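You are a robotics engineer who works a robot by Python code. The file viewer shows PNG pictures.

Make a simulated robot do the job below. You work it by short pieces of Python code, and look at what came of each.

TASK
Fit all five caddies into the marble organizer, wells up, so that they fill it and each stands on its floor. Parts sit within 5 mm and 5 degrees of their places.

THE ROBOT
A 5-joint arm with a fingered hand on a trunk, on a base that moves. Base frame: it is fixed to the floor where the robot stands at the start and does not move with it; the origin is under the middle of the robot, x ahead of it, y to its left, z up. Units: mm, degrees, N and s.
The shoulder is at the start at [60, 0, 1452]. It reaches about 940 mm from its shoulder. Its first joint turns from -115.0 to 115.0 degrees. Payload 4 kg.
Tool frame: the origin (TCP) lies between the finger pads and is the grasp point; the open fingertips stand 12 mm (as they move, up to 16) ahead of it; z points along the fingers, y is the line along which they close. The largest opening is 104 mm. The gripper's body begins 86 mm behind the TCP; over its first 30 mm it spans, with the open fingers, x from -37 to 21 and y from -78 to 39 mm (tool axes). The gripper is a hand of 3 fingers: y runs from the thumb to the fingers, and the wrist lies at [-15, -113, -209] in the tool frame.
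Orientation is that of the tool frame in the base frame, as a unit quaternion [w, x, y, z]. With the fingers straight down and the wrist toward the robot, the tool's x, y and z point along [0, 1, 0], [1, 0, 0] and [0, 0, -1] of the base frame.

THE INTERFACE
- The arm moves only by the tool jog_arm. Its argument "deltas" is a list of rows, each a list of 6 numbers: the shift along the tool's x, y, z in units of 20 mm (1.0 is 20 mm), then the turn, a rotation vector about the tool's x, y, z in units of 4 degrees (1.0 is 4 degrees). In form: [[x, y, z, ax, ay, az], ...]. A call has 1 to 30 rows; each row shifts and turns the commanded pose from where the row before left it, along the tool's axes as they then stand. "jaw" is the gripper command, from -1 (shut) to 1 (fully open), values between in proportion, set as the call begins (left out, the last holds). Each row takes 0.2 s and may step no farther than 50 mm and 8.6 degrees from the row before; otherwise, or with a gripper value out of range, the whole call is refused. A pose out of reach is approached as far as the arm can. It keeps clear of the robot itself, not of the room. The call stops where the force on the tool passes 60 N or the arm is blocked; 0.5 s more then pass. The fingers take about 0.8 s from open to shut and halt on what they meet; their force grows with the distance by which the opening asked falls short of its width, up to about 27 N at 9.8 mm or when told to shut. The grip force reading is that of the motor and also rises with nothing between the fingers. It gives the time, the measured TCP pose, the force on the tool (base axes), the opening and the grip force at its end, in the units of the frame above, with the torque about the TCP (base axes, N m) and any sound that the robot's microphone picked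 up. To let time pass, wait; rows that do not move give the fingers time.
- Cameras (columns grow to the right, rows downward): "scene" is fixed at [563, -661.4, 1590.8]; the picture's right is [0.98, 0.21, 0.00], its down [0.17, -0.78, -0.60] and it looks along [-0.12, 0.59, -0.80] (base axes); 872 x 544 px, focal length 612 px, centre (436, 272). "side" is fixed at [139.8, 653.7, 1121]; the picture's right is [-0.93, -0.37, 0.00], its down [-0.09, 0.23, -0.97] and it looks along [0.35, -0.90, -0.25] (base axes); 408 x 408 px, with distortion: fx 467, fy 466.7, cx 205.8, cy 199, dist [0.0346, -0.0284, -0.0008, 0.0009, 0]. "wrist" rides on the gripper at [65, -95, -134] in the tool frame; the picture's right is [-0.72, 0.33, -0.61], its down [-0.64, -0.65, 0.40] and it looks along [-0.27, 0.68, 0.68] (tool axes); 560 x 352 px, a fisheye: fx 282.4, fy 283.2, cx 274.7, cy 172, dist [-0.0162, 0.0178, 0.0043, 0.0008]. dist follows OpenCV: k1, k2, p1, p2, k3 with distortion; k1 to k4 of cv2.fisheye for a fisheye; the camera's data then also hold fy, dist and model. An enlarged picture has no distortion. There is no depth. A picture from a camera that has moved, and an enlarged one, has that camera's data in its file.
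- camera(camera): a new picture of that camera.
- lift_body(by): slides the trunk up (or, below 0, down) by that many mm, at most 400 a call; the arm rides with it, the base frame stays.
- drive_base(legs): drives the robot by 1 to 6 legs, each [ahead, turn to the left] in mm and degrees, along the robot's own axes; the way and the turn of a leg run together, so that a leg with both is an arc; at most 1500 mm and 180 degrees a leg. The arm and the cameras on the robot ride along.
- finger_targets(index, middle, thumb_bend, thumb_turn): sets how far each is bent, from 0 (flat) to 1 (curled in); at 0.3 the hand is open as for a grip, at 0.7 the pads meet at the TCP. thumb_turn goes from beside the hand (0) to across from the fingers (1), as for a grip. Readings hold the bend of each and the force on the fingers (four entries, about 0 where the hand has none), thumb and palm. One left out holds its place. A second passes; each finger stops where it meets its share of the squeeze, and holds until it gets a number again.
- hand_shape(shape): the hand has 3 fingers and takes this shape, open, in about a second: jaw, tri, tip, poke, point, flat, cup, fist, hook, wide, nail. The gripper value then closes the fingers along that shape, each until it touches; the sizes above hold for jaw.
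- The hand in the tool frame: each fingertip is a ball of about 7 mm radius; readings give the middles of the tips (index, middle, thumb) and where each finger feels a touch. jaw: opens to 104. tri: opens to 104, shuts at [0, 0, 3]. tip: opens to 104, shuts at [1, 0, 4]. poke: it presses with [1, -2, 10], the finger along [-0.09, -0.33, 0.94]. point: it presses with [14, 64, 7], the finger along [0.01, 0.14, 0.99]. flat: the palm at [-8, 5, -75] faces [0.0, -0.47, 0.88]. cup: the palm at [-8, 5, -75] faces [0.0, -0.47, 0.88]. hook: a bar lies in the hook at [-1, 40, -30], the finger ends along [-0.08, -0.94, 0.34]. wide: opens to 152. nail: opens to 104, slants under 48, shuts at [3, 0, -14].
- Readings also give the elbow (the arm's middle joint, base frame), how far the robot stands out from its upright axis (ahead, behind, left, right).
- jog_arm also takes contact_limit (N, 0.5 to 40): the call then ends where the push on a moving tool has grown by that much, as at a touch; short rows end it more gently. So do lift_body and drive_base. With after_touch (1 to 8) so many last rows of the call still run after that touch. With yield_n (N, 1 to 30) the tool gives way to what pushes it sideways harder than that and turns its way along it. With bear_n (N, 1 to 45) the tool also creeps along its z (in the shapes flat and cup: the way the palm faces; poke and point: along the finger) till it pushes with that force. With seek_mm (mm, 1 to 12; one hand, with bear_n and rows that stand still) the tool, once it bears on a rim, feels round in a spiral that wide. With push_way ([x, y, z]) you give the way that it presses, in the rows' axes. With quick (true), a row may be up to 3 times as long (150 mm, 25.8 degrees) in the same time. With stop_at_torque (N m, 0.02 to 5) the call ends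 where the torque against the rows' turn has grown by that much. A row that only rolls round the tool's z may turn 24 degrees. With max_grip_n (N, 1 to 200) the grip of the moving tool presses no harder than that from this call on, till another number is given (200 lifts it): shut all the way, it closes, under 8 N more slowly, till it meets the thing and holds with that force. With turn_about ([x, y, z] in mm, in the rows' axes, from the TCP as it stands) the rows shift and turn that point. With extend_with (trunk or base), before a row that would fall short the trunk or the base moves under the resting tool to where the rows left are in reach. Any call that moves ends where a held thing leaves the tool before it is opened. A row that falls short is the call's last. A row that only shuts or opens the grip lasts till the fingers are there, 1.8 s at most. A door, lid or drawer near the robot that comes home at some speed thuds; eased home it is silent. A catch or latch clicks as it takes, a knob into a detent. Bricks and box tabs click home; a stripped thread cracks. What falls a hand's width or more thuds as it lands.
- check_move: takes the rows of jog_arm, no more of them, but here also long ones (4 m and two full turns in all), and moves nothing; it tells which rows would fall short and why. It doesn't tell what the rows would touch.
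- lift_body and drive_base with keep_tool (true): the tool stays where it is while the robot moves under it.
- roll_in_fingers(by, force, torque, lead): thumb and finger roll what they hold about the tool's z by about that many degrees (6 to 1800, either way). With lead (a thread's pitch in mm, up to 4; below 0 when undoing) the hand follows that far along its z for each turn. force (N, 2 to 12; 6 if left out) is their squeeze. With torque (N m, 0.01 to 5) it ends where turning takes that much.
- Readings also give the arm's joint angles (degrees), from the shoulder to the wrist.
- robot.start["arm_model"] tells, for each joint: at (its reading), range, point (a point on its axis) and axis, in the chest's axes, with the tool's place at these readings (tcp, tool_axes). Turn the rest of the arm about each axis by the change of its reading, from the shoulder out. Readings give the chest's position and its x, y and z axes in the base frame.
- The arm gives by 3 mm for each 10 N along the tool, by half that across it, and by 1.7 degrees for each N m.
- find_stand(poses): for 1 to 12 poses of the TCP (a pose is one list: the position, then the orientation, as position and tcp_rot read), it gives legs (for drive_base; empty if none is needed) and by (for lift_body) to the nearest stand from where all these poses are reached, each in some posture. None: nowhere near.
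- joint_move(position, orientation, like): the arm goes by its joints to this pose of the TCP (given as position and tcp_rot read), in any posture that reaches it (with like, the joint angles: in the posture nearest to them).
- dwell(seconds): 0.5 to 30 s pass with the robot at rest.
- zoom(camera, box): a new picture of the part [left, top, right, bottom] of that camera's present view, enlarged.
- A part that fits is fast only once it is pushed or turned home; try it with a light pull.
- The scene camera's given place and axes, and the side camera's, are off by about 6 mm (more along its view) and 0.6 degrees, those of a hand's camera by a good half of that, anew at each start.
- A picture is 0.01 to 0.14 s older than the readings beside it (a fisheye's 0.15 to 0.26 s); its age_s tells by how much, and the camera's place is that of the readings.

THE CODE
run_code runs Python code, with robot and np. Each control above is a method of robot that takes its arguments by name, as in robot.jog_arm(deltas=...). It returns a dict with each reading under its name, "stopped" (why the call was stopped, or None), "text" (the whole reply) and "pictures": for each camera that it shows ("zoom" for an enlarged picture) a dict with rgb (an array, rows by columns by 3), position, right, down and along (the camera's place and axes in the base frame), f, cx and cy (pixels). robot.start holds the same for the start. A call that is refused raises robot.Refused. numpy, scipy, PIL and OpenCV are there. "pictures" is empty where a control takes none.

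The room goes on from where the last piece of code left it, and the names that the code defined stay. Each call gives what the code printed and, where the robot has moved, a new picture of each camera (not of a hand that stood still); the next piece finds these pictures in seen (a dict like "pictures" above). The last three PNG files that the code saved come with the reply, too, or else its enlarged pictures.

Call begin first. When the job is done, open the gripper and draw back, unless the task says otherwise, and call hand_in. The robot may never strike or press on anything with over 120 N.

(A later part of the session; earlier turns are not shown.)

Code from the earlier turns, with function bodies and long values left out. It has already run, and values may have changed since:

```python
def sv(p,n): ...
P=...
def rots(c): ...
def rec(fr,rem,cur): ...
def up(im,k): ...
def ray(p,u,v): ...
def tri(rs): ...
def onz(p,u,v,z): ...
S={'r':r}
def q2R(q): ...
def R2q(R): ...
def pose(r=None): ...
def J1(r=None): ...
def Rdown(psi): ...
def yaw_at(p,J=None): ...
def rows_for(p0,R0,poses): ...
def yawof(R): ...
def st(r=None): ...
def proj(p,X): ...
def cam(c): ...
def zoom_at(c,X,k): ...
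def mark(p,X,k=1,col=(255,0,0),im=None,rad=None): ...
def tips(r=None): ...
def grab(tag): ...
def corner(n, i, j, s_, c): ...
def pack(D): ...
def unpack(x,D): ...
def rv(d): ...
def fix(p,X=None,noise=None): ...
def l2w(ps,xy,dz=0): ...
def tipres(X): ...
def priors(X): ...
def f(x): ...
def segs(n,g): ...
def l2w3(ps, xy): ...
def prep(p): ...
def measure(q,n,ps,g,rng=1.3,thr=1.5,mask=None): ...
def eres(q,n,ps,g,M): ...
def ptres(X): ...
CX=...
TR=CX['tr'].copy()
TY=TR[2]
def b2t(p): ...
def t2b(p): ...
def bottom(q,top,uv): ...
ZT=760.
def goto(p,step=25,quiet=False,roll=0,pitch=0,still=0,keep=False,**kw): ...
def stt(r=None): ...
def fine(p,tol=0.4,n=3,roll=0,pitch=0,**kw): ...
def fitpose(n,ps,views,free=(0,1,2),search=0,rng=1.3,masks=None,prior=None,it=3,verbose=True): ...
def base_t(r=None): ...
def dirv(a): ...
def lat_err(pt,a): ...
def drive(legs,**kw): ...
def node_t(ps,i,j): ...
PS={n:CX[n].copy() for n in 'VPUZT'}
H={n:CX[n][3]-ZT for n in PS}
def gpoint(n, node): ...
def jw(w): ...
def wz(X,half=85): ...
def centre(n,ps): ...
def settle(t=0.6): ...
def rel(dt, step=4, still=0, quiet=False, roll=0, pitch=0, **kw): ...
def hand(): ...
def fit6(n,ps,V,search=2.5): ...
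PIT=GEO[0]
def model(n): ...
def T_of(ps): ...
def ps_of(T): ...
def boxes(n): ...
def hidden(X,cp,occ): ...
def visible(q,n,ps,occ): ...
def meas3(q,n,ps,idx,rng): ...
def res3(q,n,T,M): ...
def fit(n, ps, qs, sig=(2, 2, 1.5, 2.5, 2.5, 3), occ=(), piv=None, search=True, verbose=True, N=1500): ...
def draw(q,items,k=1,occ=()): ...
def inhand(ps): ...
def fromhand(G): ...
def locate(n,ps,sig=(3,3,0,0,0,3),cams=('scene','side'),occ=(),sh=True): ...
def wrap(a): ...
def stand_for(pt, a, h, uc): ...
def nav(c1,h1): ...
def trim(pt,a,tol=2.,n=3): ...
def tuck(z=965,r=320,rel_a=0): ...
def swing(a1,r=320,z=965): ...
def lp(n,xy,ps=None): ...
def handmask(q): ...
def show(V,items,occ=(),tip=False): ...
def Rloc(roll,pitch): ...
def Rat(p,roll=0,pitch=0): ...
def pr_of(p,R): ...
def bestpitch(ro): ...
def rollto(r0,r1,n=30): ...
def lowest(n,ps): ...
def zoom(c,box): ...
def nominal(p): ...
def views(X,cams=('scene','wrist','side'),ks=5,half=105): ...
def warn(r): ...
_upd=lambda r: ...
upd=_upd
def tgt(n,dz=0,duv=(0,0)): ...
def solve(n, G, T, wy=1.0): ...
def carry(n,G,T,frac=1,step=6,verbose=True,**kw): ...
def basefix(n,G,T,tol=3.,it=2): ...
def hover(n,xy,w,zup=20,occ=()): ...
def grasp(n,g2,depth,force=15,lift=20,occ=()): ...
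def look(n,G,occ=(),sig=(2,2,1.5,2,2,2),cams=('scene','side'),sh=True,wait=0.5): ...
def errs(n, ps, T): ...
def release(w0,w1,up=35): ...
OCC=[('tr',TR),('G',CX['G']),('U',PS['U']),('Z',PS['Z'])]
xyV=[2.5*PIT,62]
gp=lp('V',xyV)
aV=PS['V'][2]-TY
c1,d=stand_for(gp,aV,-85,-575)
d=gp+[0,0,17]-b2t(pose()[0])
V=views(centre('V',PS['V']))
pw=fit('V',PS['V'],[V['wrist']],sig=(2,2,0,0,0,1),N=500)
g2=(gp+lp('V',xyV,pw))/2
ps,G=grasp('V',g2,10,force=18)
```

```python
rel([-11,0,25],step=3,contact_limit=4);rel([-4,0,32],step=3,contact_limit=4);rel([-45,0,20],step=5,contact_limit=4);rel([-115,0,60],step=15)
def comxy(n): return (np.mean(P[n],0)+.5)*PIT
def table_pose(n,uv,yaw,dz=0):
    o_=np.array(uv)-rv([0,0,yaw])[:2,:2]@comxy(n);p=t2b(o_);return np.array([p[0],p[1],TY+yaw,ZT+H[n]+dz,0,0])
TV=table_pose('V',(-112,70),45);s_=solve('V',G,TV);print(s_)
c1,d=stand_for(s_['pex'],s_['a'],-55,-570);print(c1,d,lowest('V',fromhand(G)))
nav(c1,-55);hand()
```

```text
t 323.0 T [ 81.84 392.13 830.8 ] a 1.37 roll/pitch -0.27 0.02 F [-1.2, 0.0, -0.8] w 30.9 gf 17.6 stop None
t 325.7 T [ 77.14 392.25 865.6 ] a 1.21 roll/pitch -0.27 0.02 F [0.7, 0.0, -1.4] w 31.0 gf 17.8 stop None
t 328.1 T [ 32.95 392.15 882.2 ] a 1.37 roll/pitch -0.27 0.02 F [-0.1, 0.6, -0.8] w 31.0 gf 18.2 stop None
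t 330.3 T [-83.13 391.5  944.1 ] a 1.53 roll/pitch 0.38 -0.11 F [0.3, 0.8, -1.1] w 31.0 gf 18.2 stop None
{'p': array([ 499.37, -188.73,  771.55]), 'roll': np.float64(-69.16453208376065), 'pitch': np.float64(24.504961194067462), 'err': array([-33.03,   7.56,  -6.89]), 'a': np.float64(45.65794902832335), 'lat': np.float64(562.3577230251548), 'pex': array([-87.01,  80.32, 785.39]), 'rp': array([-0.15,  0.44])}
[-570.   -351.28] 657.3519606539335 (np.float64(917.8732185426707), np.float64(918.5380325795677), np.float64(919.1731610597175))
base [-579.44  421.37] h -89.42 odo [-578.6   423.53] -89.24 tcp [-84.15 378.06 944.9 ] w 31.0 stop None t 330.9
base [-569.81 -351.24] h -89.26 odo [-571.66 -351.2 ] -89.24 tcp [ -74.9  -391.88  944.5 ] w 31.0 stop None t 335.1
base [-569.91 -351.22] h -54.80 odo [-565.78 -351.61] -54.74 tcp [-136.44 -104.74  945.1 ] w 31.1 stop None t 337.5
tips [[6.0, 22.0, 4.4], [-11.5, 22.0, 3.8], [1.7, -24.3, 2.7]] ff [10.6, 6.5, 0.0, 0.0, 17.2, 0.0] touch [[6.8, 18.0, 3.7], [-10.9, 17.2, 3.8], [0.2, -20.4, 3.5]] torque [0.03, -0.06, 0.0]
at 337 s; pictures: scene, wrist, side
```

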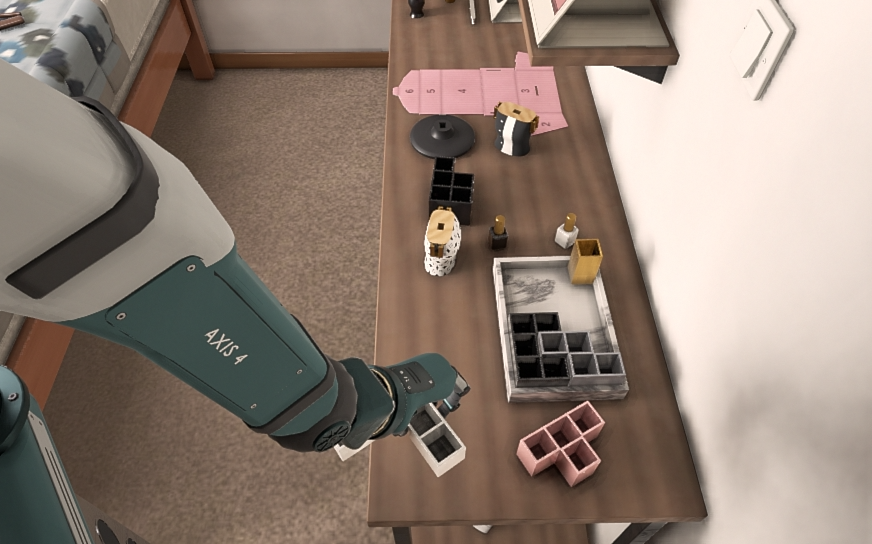

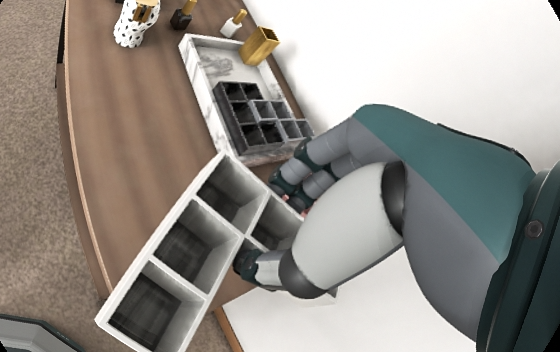

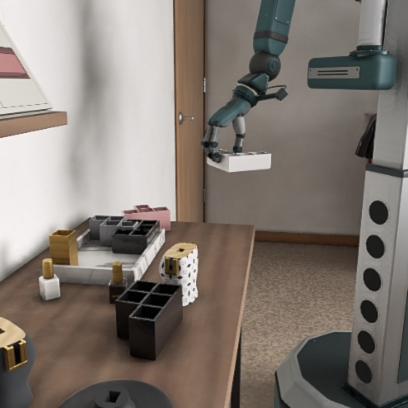

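```python
def setdown(n,G,T,w1,cams=('scene','side')):
    def at(dz): o_=T.copy();o_[3]+=dz;return o_
    carry(n,G,at(110),step=15);carry(n,G,at(25),step=10,still=1)
    ps,G=look(n,G,OCC,sig=(2,2,1.5,3,3,2),sh=False,cams=cams)
    s_=solve(n,G,at(5),wy=0.05);p0,R0=pose();r0,t0=pr_of(p0,R0);S['rp']=(r0,t0)
    rel(b2t(s_['p'])-b2t(p0),step=4,roll=s_['roll']-r0,pitch=s_['pitch']-t0,contact_limit=3)
    lo=lowest(n,fromhand(G));print(lo)
    rel([0,0,ZT-lo[1]-1],step=1.2,contact_limit=3,still=1)
    ps=fromhand(G);w=S['r']['grip_width']
    r=release(w+7,w1)
    assert not r['stopped']
    rel([0,0,110],step=20)
    return np.array([ps[0],ps[1],ps[2],ZT+H[n]])
PS['V']=setdown('V',G,TV,48)
goto(t2b([-190,-40,960]));S['rp']=(0,0);settle()
PS['V']=locate('V',PS['V'],occ=OCC)[:4]
```

```text
move [ 49.44 185.06 -49.72] droll -0.32 dpitch 0.40 resid [0.   0.01 0.  ] base lat -0.2
t 340.8 T [-88.17  78.34 893.7 ] a 45.88 roll/pitch -0.15 0.33 F [0.4, -0.8, -0.5] w 31.0 gf 17.5 stop None
move [  1.17   1.98 -83.32] droll 0.02 dpitch 0.10 resid [0.01 0.01 0.01] base lat -0.2
t 343.0 T [-88.89  80.88 812.1 ] a 45.88 roll/pitch -0.02 0.47 F [1.4, 0.3, -0.4] w 31.0 gf 17.9 stop None
V origin [-111.72  -31.51  823.37] yaw 45.36 tilt(uv) [-0.8  -0.84] edges [42, 28] inl 0.84 sd [0.07 0.09 0.07 0.1  0.09 0.07]
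t 345.1 T [-87.42  78.05 788.2 ] a 44.32 roll/pitch 1.51 0.61 F [-0.9, -0.6, -2.1] w 31.0 gf 17.7 stop None
(np.float64(761.7616059304212), np.float64(762.0431433022893), np.float64(762.3605524601537))
t 346.0 T [-86.58  80.62 787.9 ] a 44.32 roll/pitch 1.56 0.49 F [0.6, 0.1, -1.5] w 31.0 gf 17.6 stop None
t 348.2 T [-86.99  80.21 787.9 ] a 44.32 roll/pitch 1.56 0.49 F [-0.11, 0.2, 0.24] w 47.3 gf 0.1 stop None
t 351.0 T [-88.28  80.83 822.5 ] a 44.32 roll/pitch 1.80 0.41 F [0.0, 0.2, -0.7] w 47.3 gf 0.0 stop None
t 352.6 T [-86.62  79.19 933.3 ] a 44.21 roll/pitch 1.61 0.38 F [0.2, 0.0, -0.2] w 47.3 gf 0.1 stop None
t 354.5 T [-190.96  -38.9   956.6 ] a 44.32 roll/pitch 0.23 -0.08 F [-0.1, -0.3, -0.2] w 47.3 gf 0.1 stop None
V origin [-111.83  -32.36  796.  ] yaw 44.29 tilt(uv) [0. 0.] edges [69, 42] inl 0.81 sd [0.04 0.04 0.   0.   0.   0.05]
at 355 s; pictures: scene, wrist, side, a.png
```

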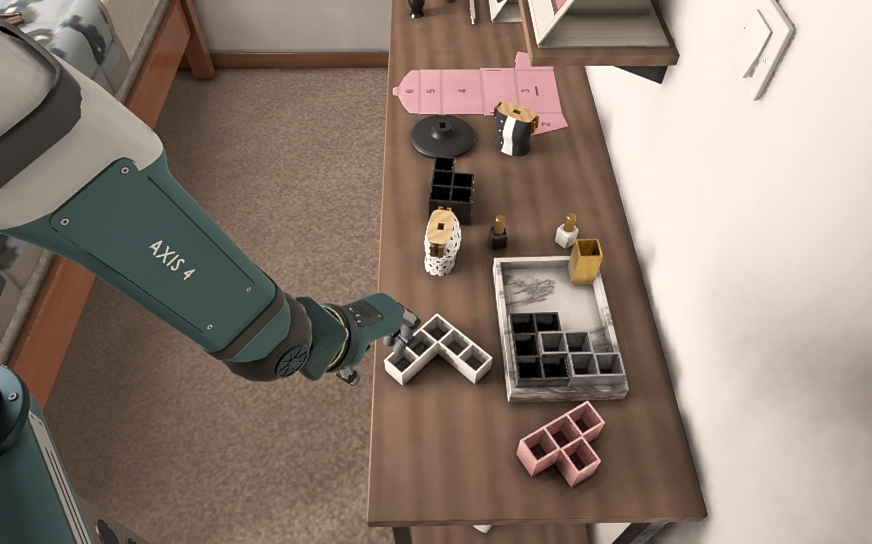

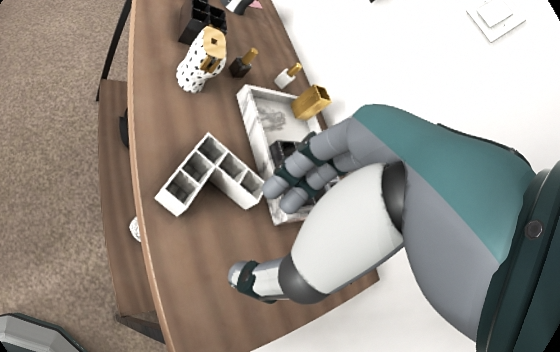

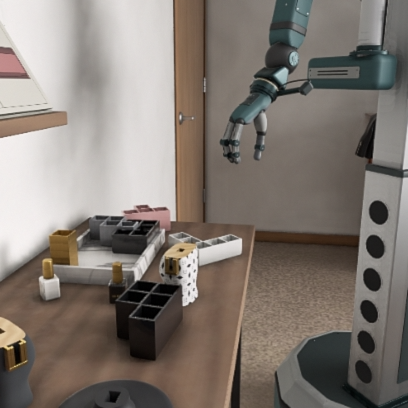

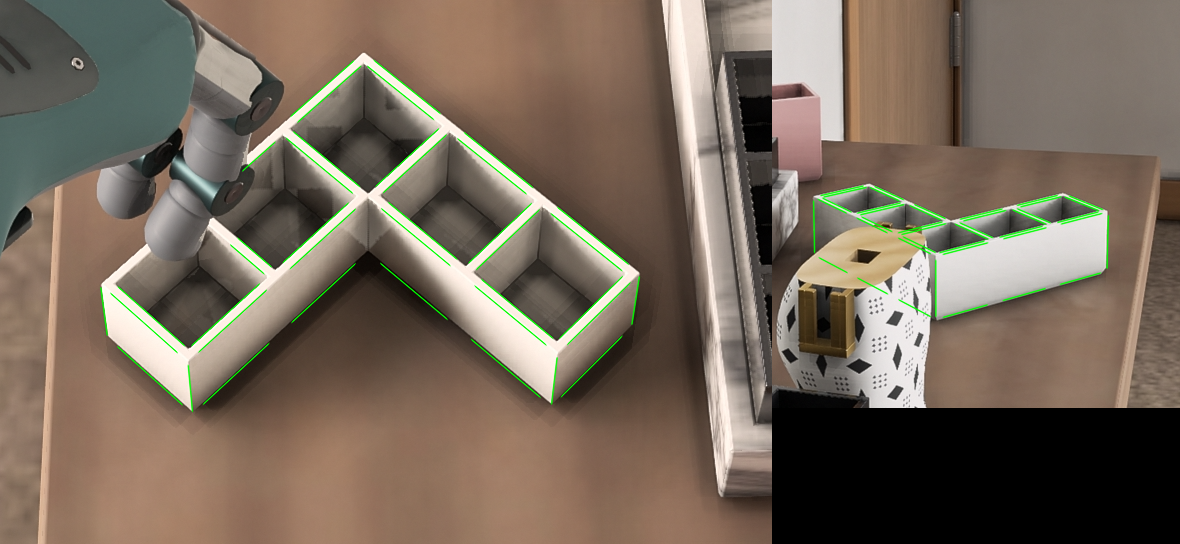

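```python
PS['T']=locate('T',PS['T'],occ=OCC,sig=(1,1,0,0,0,1),sh=False)[:4]
xyT=[75,55];gp=lp('T',xyT);aT=PS['T'][2]-TY;print(gp,aT,lat_err(gp,aT))
trim(gp,aT,tol=4)
goto(t2b(gp+[0,0,120]),jaw=jw(89))
g2=hover('T',xyT,89,occ=OCC);hand()
```

```text
T origin [  27.1  -153.82  814.13] yaw 27.85 tilt(uv) [0. 0.] edges [66, 21] inl 0.90 sd [0.03 0.04 0.   0.   0.   0.06]
[ 67.72 -70.16 814.13] 27.84684799891152 4.960091784499211
base [-569.07 -353.69] h -54.81 odo [-572.86 -357.39] -54.74 tcp [-188.75  -41.19  957.9 ] w 47.3 stop None t 355.9
lateral 2.4477632255353257 bearing there 27.64294079798814
t 358.5 T [ 65.51 -69.92 931.8 ] a 27.84 roll/pitch -0.23 0.31 F [0.6, 0.4, -0.7] w 88.1 gf 0.1 stop None
t 362.1 T [ 69.23 -66.92 829.3 ] a 27.99 roll/pitch -0.17 -0.05 F [0.28, 0.26, 0.2] w 88.1 gf 0.1 stop None
T origin [  26.09 -153.72  814.13] yaw 27.94 tilt(uv) [0. 0.] edges [37] inl 0.60 sd [0.07 0.06 0.   0.   0.   0.09]
T origin [  27.14 -153.87  814.13] yaw 27.84 tilt(uv) [0. 0.] edges [39] inl 0.88 sd [0.06 0.06 0.   0.   0.   0.09]
to go [ -2.08  -3.16 -15.17]
tips [[6.7, 51.3, 3.3], [-11.3, 51.1, 3.8], [-1.7, -52.4, 3.3]] ff [0.1, 0.0, 0.0, 0.0, 0.0, 0.1] touch None torque [-0.01, -0.01, 0.03]
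at 362 s; pictures: scene, wrist, side, a.png
```

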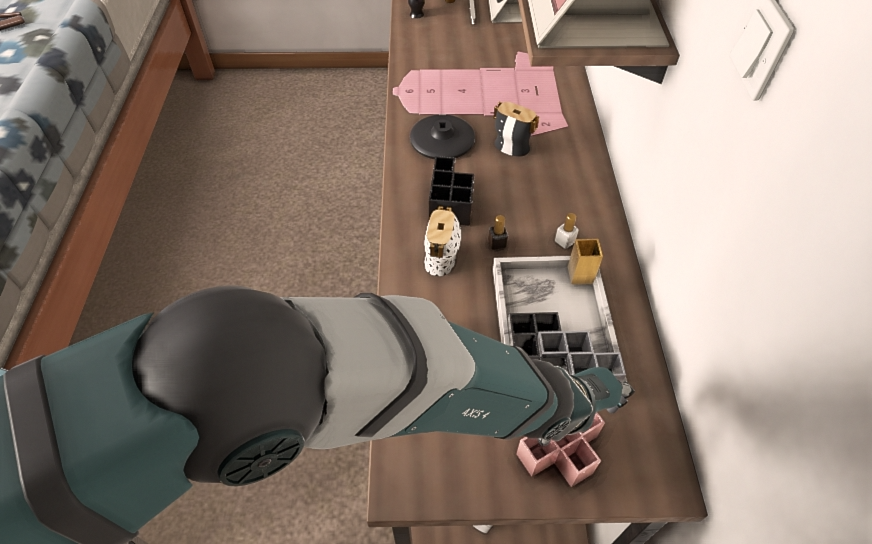

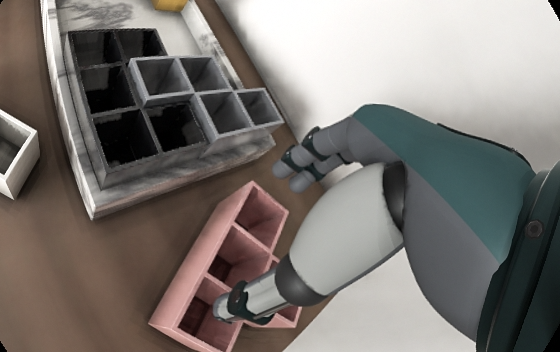

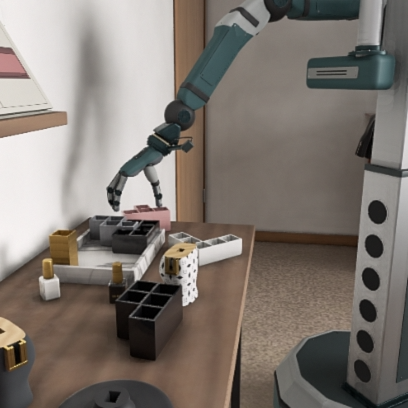

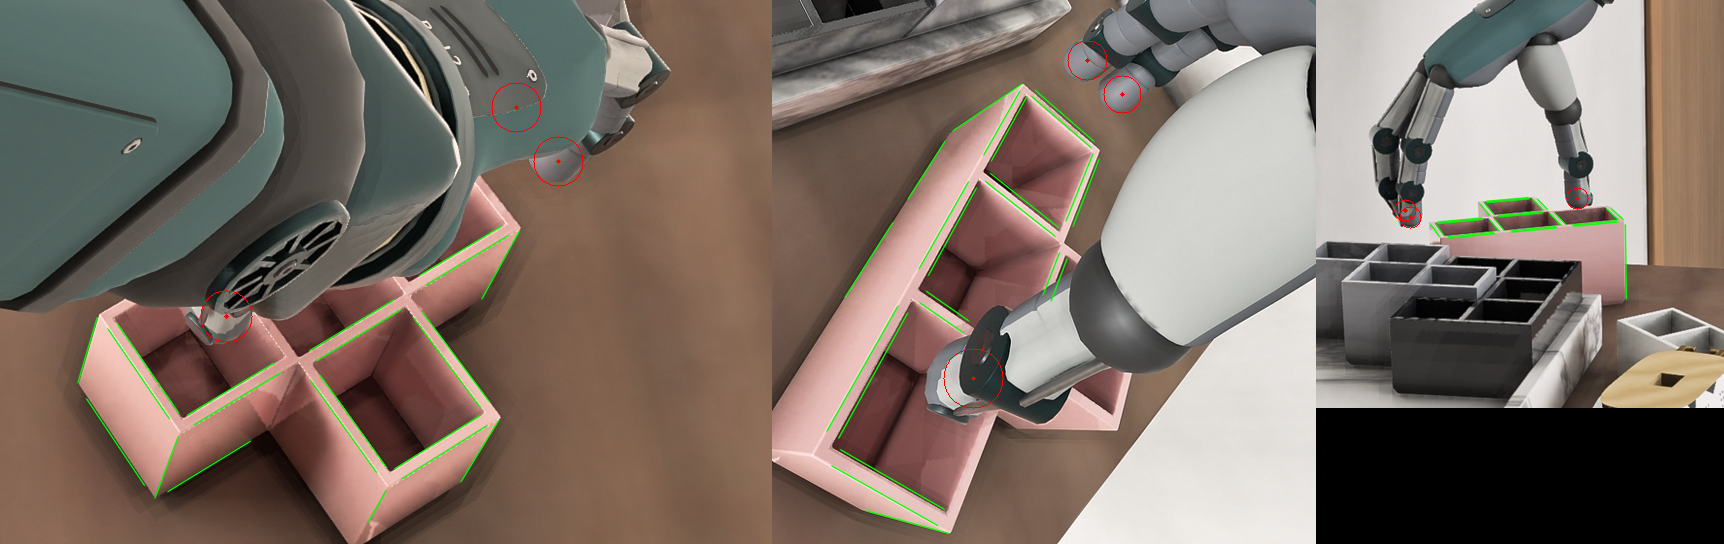

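```python
ps,G=grasp('T',g2,8.5,force=18,occ=OCC)
```

```text
t 365.5 T [ 67.38 -71.1  804.4 ] a 27.95 roll/pitch -0.43 0.01 F [0.07, 0.36, -0.21] w 88.1 gf 0.0 stop None
t 369.3 T [ 67.31 -70.98 804.4 ] a 27.95 roll/pitch -0.43 0.01 F [0.04, -0.37, -0.05] w 71.2 gf 17.7 stop None
tips [[6.1, 43.8, 3.7], [-11.4, 44.1, 3.4], [0.0, -43.1, 3.5]] ff [10.9, 6.3, 0.0, 0.0, 17.2, 0.0] touch [[6.3, 38.8, 4.4], [-10.3, 39.4, 3.7], [0.8, -38.3, 2.9]] torque [-0.03, 0.0, 0.0]
t 371.1 T [ 66.73 -72.07 825.8 ] a 27.95 roll/pitch -0.43 0.01 F [-0.7, -0.2, -0.5] w 71.2 gf 18.1 stop None
T origin [  27.04 -154.59  834.35] yaw 27.93 tilt(uv) [ 0.68 -0.04] edges [34, 17] inl 0.88 sd [0.14 0.08 0.16 0.22 0.16 0.14]
tips [[6.1, 43.8, 3.7], [-11.4, 44.1, 3.4], [0.0, -43.1, 3.5]] ff [11.0, 6.3, 0.1, 0.1, 17.2, 0.0] touch [[5.5, 39.3, 4.5], [-11.0, 38.8, 3.9], [0.3, -38.2, 2.9]] torque [0.01, -0.04, 0.0]
in hand [-54.34 -74.02  -8.29] (np.float64(780.5930349643843), np.float64(781.1960303583336), np.float64(781.8430708088371))
at 372 s; pictures: scene, wrist, side, a.png
```

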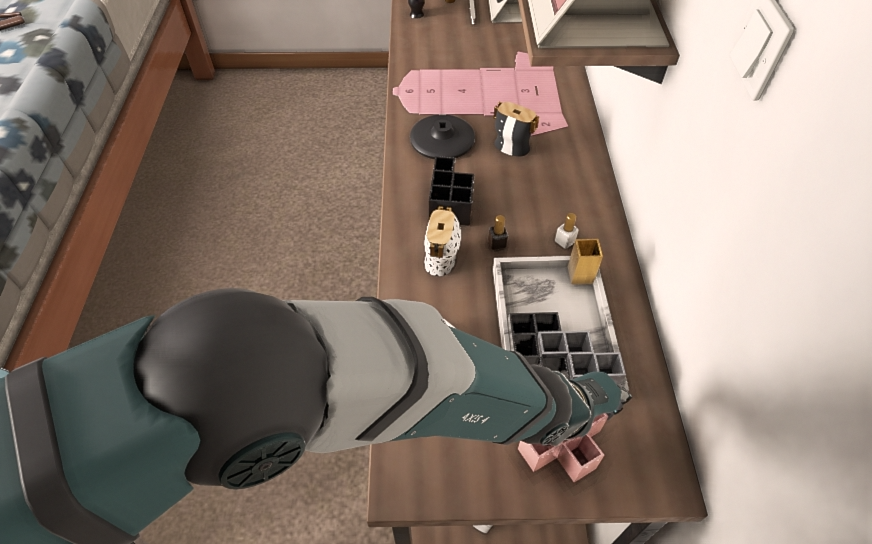

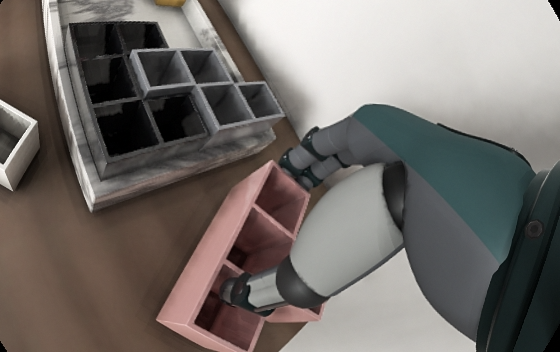

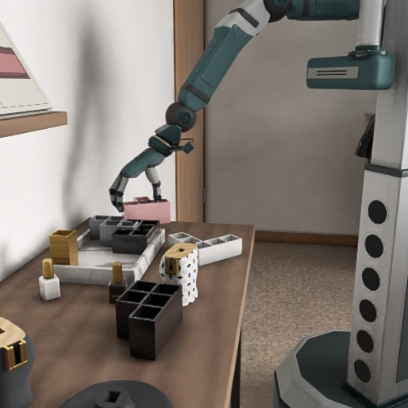

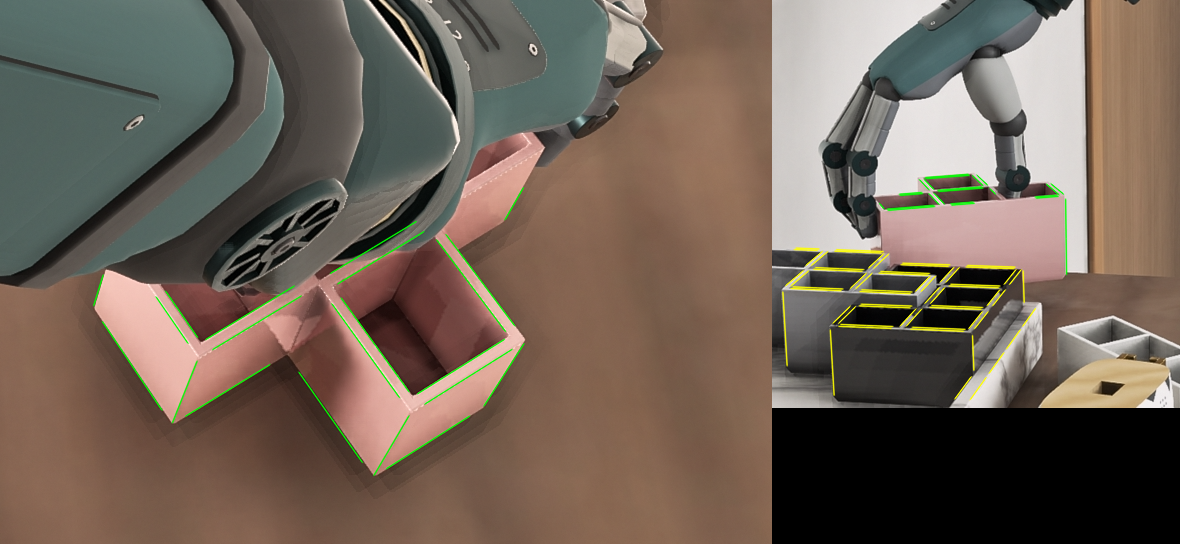

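```python
rel([0,0,70],step=10);rel([0,0,52],step=15);S['rp']=pr_of(*pose())
swing(28,490,948)
TT=table_pose('T',(-110,-72),-45);s_=solve('T',G,TT)
c1,d=stand_for(s_['pex'],s_['a'],-90,-572);print(c1,d,s_['a'],lowest('T',fromhand(G)))
nav(c1,-90);hand()
basefix('T',G,TT,tol=12)
PS['T']=setdown('T',G,TT,87)
goto(t2b([-150,60,960]));S['rp']=(0,0);settle()
PS['T']=locate('T',PS['T'],occ=OCC+[('V',PS['V'])])[:4]
```

```text
t 373.4 T [ 68.22 -68.52 897.1 ] a 27.95 roll/pitch -0.17 -0.05 F [-0.6, -0.3, -0.8] w 71.1 gf 17.9 stop None
t 374.5 T [ 66.91 -69.23 949.5 ] a 27.95 roll/pitch -0.17 -0.05 F [0.2, 0.6, -0.8] w 70.8 gf 18.3 stop None
t 377.1 T [-100.13 -172.61  948.  ] a 26.35 roll/pitch 0.01 0.26 F [0.0, -0.4, -0.1] w 71.1 gf 17.8 stop None
[-572.    456.41] 674.6243585576059 -46.10736518689674 (np.float64(902.6994044156598), np.float64(903.4394068015569), np.float64(903.9732025844827))
base [-567.91 -353.97] h -89.84 odo [-563.26 -352.23] -89.94 tcp [ -81.7  -475.66  947.2 ] w 71.1 stop None t 379.4
base [-583.82  509.12] h -87.98 odo [-585.34  507.95] -88.14 tcp [-93.49 402.99 947.9 ] w 71.1 stop None t 383.8
base [-583.26  508.05] h -90.05 odo [-585.02  506.74] -90.24 tcp [-98.38 386.38 947.1 ] w 71.1 stop None t 384.7
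tips [[6.4, 42.4, 3.6], [-10.3, 44.0, 4.5], [0.5, -43.7, 2.8]] ff [11.2, 6.2, 0.1, 0.1, 17.4, 0.1] touch [[5.6, 38.9, 3.9], [-10.3, 38.6, 4.4], [0.1, -37.7, 2.5]] torque [0.0, -0.03, -0.04]
lat 26.779979560057107 a -46.10736518689674 rp [-1.41  0.36]
base [-583.09  470.03] h -89.96 odo [-582.2   466.93] -89.74 tcp [-96.07 347.83 948.3 ] w 71.1 stop None t 386.1
lat 0.6051775212815045 a -46.10736518689674 rp [-1.41  0.36]
move [   2.76 -427.04  -33.87] droll -1.19 dpitch 0.19 resid [-0.02  0.01 -0.02] base lat 0.6
t 392.3 T [-93.36 -78.83 914.5 ] a -44.93 roll/pitch -1.68 0.55 F [1.0, 0.1, -0.4] w 71.4 gf 17.9 stop None
move [  0.04  -0.38 -85.07] droll 0.26 dpitch -0.19 resid [-0.  0. -0.] base lat 0.1
t 394.4 T [-94.8  -80.13 829.  ] a -44.92 roll/pitch -1.43 0.34 F [0.3, -0.8, -1.3] w 71.2 gf 18.1 stop None
T origin [-186.61  -63.9   835.6 ] yaw -45.70 tilt(uv) [ 1.3 -0.8] edges [34, 7] inl 0.74 sd [0.11 0.22 0.5  0.35 0.26 0.09]
t 396.4 T [-90.73 -79.89 811.  ] a -42.91 roll/pitch -3.50 -0.28 F [0.2, -0.1, -0.8] w 71.4 gf 18.2 stop None
(np.float64(764.4616953901758), np.float64(764.7177147207632), np.float64(765.0377220392154))
t 397.8 T [-92.35 -80.62 806.5 ] a -43.07 roll/pitch -3.59 -0.38 F [0.0, 0.5, -0.6] w 71.4 gf 18.1 stop None
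t 400.2 T [-92.47 -80.7  806.9 ] a -42.91 roll/pitch -3.59 -0.38 F [0.07, -0.14, 0.1] w 87.7 gf 0.0 stop None
t 403.0 T [-89.88 -80.61 840.9 ] a -42.91 roll/pitch -3.59 -0.37 F [0.1, 0.0, -0.4] w 87.7 gf 0.1 stop None
t 404.5 T [-89.93 -79.15 951.1 ] a -42.91 roll/pitch -3.59 -0.37 F [0.6, 0.3, -0.6] w 87.7 gf 0.0 stop None
t 406.5 T [-151.53   60.89  959.  ] a -40.56 roll/pitch -0.06 0.16 F [0.0, -0.2, -0.4] w 87.7 gf 0.0 stop None
T origin [-184.73  -68.52  814.  ] yaw -42.97 tilt(uv) [0. 0.] edges [66, 7] inl 0.87 sd [0.05 0.04 0.   0.   0.   0.07]
at 407 s; pictures: scene, wrist, side, a.png
```

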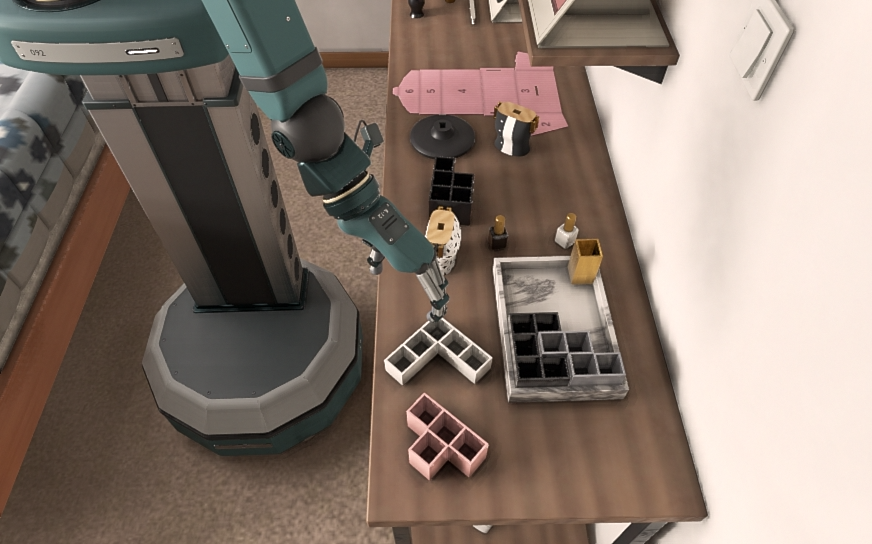

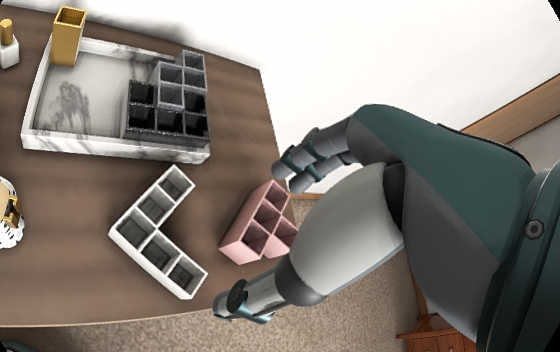

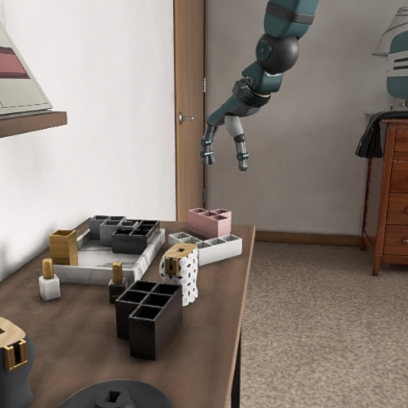

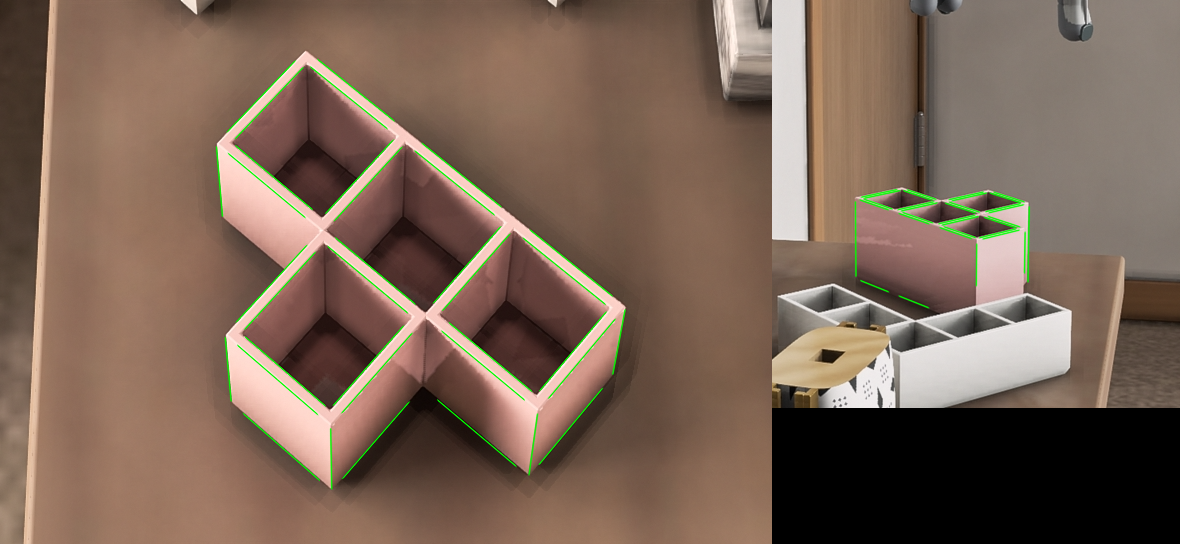

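```python
PS['V']=locate('V',PS['V'],occ=OCC,sig=(1,1,0,0,0,1),sh=False)[:4]
xyV=[58.5,2.5*PIT];gp=lp('V',xyV);aV=PS['V'][2]-TY-90;e=lat_err(gp,aV);print(gp,aV,e)
c0,h0=base_t();drive([[-e/(dirv(h0)@dirv(aV+90)),0]]);trim(gp,aV,tol=3)
goto(t2b(gp+[0,0,130]),jaw=jw(50))
g2=hover('V',xyV,50,occ=OCC);hand()
```

```text
V origin [-111.82  -32.4   796.  ] yaw 44.30 tilt(uv) [0. 0.] edges [72, 42] inl 0.79 sd [0.04 0.04 0.   0.   0.   0.05]
[-136.36   76.52  796.  ] -45.70211693851332 -72.09982835638664
base [-583.52  569.68] h -90.10 odo [-584.8   572.88] -90.04 tcp [-151.5  159.5  960.1] w 87.7 stop None t 408.3
lateral -2.400993546592847 bearing there -45.48109958147009
t 409.6 T [-137.65   78.08  926.3 ] a -45.33 roll/pitch -0.07 0.16 F [-0.5, -0.1, 0.1] w 49.9 gf 0.1 stop None
t 413.1 T [-137.18   77.04  813.4 ] a -45.59 roll/pitch -0.09 -0.10 F [-0.37, 0.19, -0.13] w 49.7 gf 0.0 stop None
V origin [-111.    -31.83  796.  ] yaw 44.26 tilt(uv) [0. 0.] edges [52] inl 0.82 sd [0.06 0.05 0.   0.   0.   0.06]
V origin [-111.76  -32.33  796.  ] yaw 44.29 tilt(uv) [0. 0.] edges [55] inl 0.88 sd [0.05 0.06 0.   0.   0.   0.07]
to go [  1.26  -0.23 -17.4 ]
tips [[5.8, 31.3, 3.7], [-11.7, 32.0, 4.7], [-0.1, -32.9, 3.3]] ff [0.0, 0.0, 0.0, 0.1, 0.0, 0.1] touch None torque [0.02, 0.0, 0.0]
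at 413 s; pictures: scene, wrist, side, a.png
```

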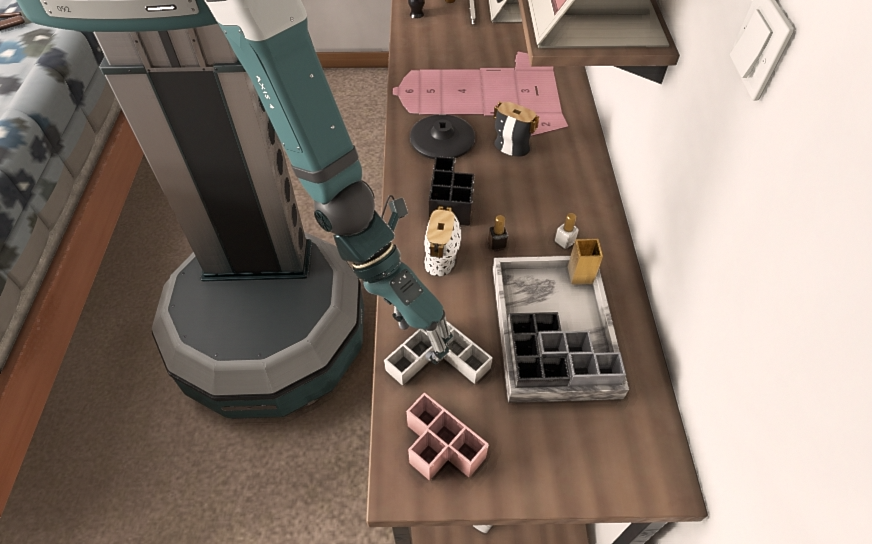

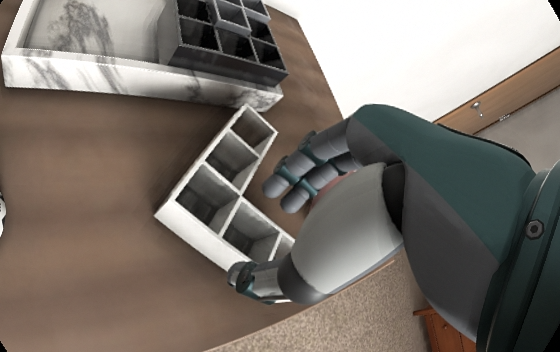

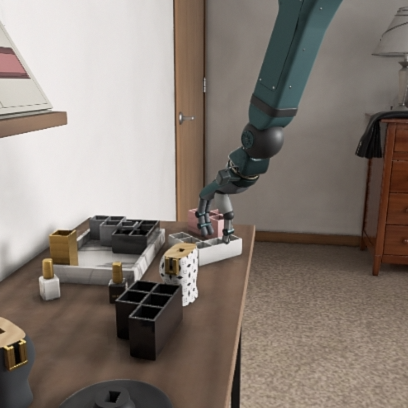

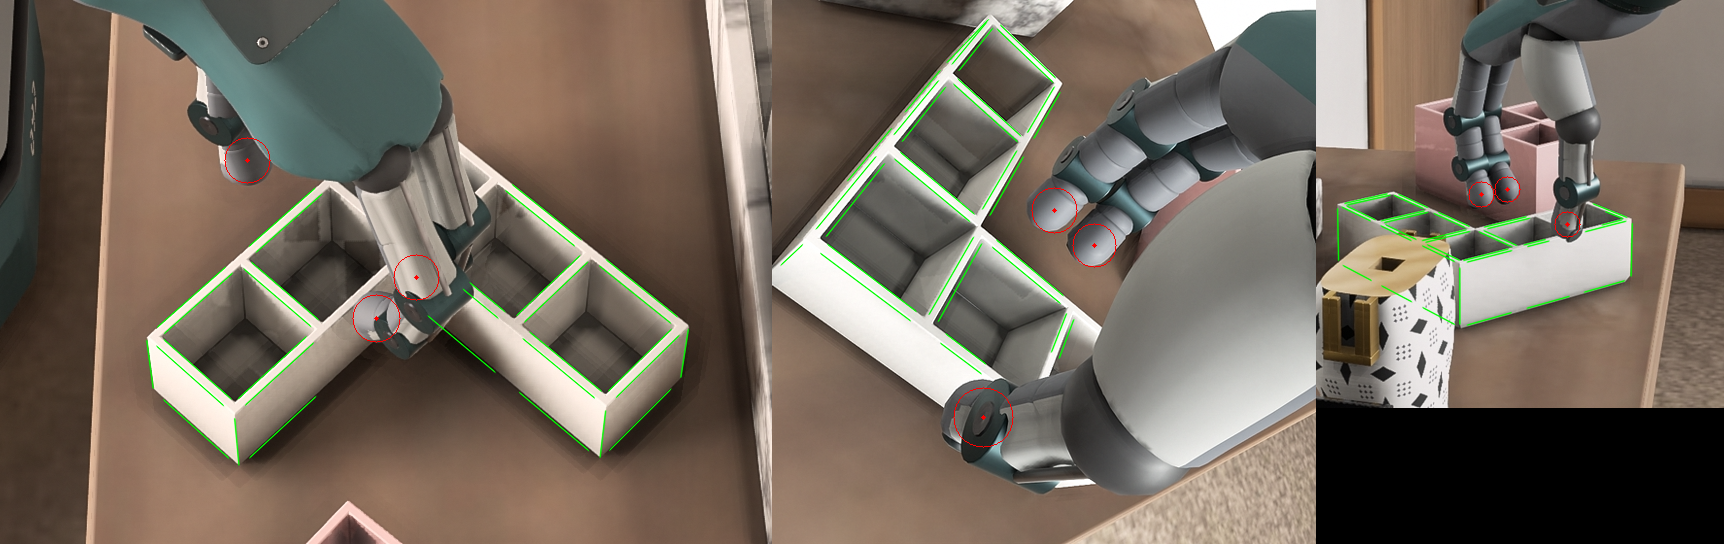

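```python
ps,G=grasp('V',g2,6.5,force=18,occ=OCC)
```

```text
t 416.9 T [-138.07   75.51  790.4 ] a -45.59 roll/pitch -0.09 -0.10 F [-0.03, -0.19, 0.05] w 49.7 gf 0.0 stop None
t 420.7 T [-137.97   75.49  790.5 ] a -45.59 roll/pitch -0.09 -0.10 F [-0.14, -0.24, -0.27] w 30.8 gf 17.7 stop None
tips [[5.7, 21.5, 4.4], [-10.9, 22.9, 4.3], [-0.4, -24.4, 2.7]] ff [11.4, 6.2, 0.0, 0.0, 17.7, 0.0] touch [[6.1, 17.6, 3.8], [-10.7, 18.0, 3.7], [0.4, -19.9, 3.7]] torque [-0.02, -0.02, -0.01]
t 422.4 T [-136.88   74.5   808.8 ] a -45.59 roll/pitch -0.17 0.06 F [0.3, -0.1, -0.9] w 30.7 gf 17.8 stop None
V origin [-113.9   -31.28  815.83] yaw 43.88 tilt(uv) [-0.64  1.57] edges [48, 31] inl 0.88 sd [0.05 0.07 0.07 0.09 0.07 0.05]
tips [[5.7, 21.5, 4.4], [-10.9, 22.9, 4.3], [-0.4, -24.4, 2.7]] ff [11.2, 6.4, 0.1, 0.1, 17.7, 0.0] touch [[7.8, 17.1, 3.5], [-11.5, 17.8, 4.0], [-0.4, -20.2, 3.0]] torque [0.01, 0.01, -0.04]
in hand [-57.68  91.55  -6.92] (np.float64(776.7135164703277), np.float64(778.6591542517224), np.float64(781.105269379153))
at 423 s; pictures: scene, wrist, side, a.png
```

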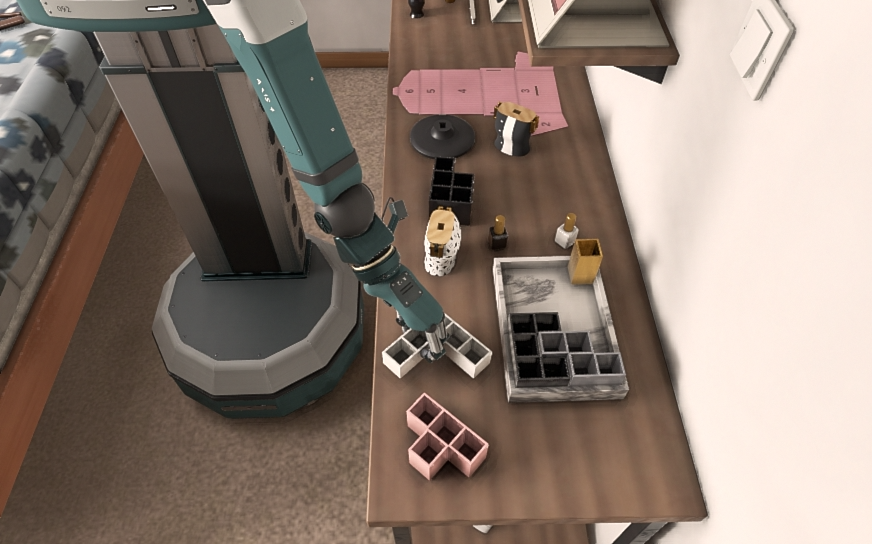

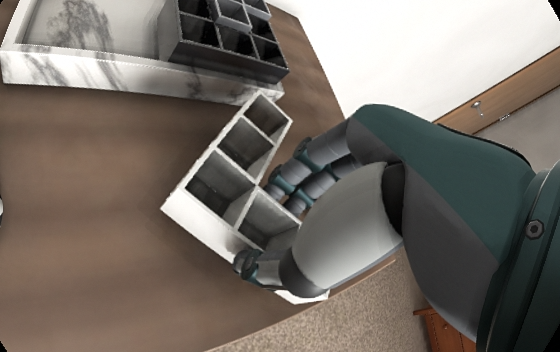

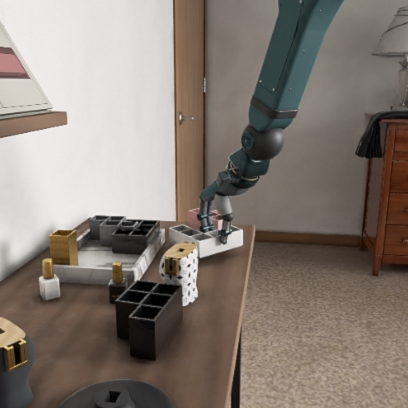

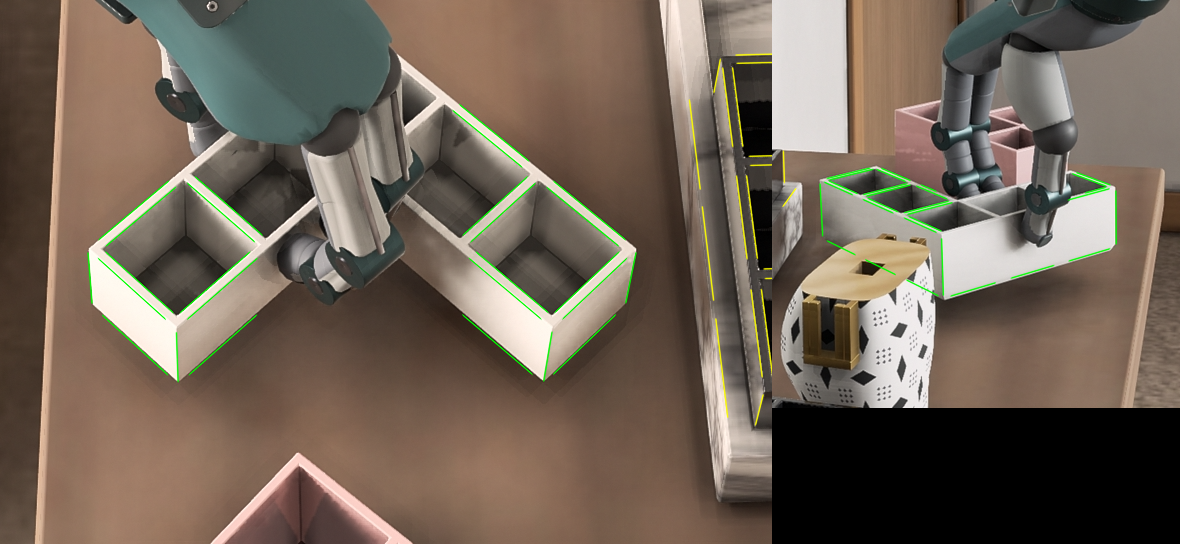

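```python
rel([0,0,60],step=10);rel([0,0,56],step=15);S['rp']=pr_of(*pose())
swing(-22,520,925)
DV=(-0.6,0.0)
basefix('V',G,tgt('V',0,DV),tol=4,it=3)
carry('V',G,tgt('V',115,DV),step=12);carry('V',G,tgt('V',88,DV),step=8,still=2)
ps,G=look('V',G,OCC,sig=(2.5,2.5,1.5,3,3,2));errs('V',ps,tgt('V',0,DV));hand()
print(solve('V',G,tgt('V',0,DV)))
```

```text
t 424.5 T [-138.02   74.88  867.7 ] a -45.59 roll/pitch -0.26 -0.04 F [-0.5, -0.8, -0.5] w 30.7 gf 18.6 stop None
t 425.6 T [-137.22   74.79  923.9 ] a -45.59 roll/pitch -0.17 0.06 F [0.6, -0.7, -0.9] w 29.7 gf 17.7 stop None
t 427.6 T [-99.76 315.07 926.7 ] a -23.72 roll/pitch 0.02 -0.16 F [-0.8, 0.1, -0.4] w 29.7 gf 17.7 stop None
lat 381.56992826567944 a 2.443424234972028 rp [ 2.41 -0.61]
base [-584.35  181.16] h -90.16 odo [-584.59  180.18] -89.94 tcp [-101.96  -75.7   928.2 ] w 29.7 stop None t 430.1
lat -7.388346455162136 a 2.443424234972028 rp [ 2.41 -0.61]
base [-583.77  186.47] h -90.18 odo [-585.99  189.59] -90.34 tcp [-100.77  -70.43  926.7 ] w 30.4 stop None t 430.9
lat -2.104050595534556 a 2.443424234972028 rp [ 2.41 -0.61]
move [122.29 241.47  -9.11] droll 2.68 dpitch -0.53 resid [0.09 0.03 0.07] base lat -2.1
t 435.9 T [ 21.49 171.45 918.8 ] a 0.31 roll/pitch 2.77 -0.32 F [-0.3, 0.4, -0.5] w 29.1 gf 17.7 stop None
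move [  0.    -0.34 -28.18] droll -0.39 dpitch -0.30 resid [-0.01 -0.   -0.01] base lat 0.3
t 437.2 T [ 22.17 170.46 892.1 ] a 0.63 roll/pitch 2.49 -0.87 F [-0.16, 0.26, -0.65] w 29.1 gf 17.7 stop None
V origin [115.5  114.37 896.59] yaw 90.01 tilt(uv) [ 0.15 -0.1 ] edges [36, 22] inl 0.91 sd [0.05 0.1  0.1  0.07 0.1  0.05]
   bottom err u 2.0 2.1  v 0.3 0.4  z 860.4 860.9
tips [[5.6, 20.6, 4.1], [-12.1, 22.4, 3.7], [1.4, -24.8, 2.5]] ff [11.1, 6.0, 0.0, 0.0, 16.9, 0.0] touch [[6.1, 17.1, 4.2], [-10.9, 17.1, 4.2], [-0.4, -20.3, 3.2]] torque [0.01, 0.02, -0.02]
{'p': array([578.32, -80.51, 804.54]), 'roll': np.float64(2.203235504475371), 'pitch': np.float64(-0.7660400583043135), 'err': array([-0.03, -0.01, -0.02]), 'a': np.float64(2.423580034439862), 'lat': np.float64(0.7646097873554005), 'pex': array([ 20.26, 170.07, 804.53]), 'rp': array([ 2.26, -0.77])}
at 438 s; pictures: scene, wrist, side, a.png
```

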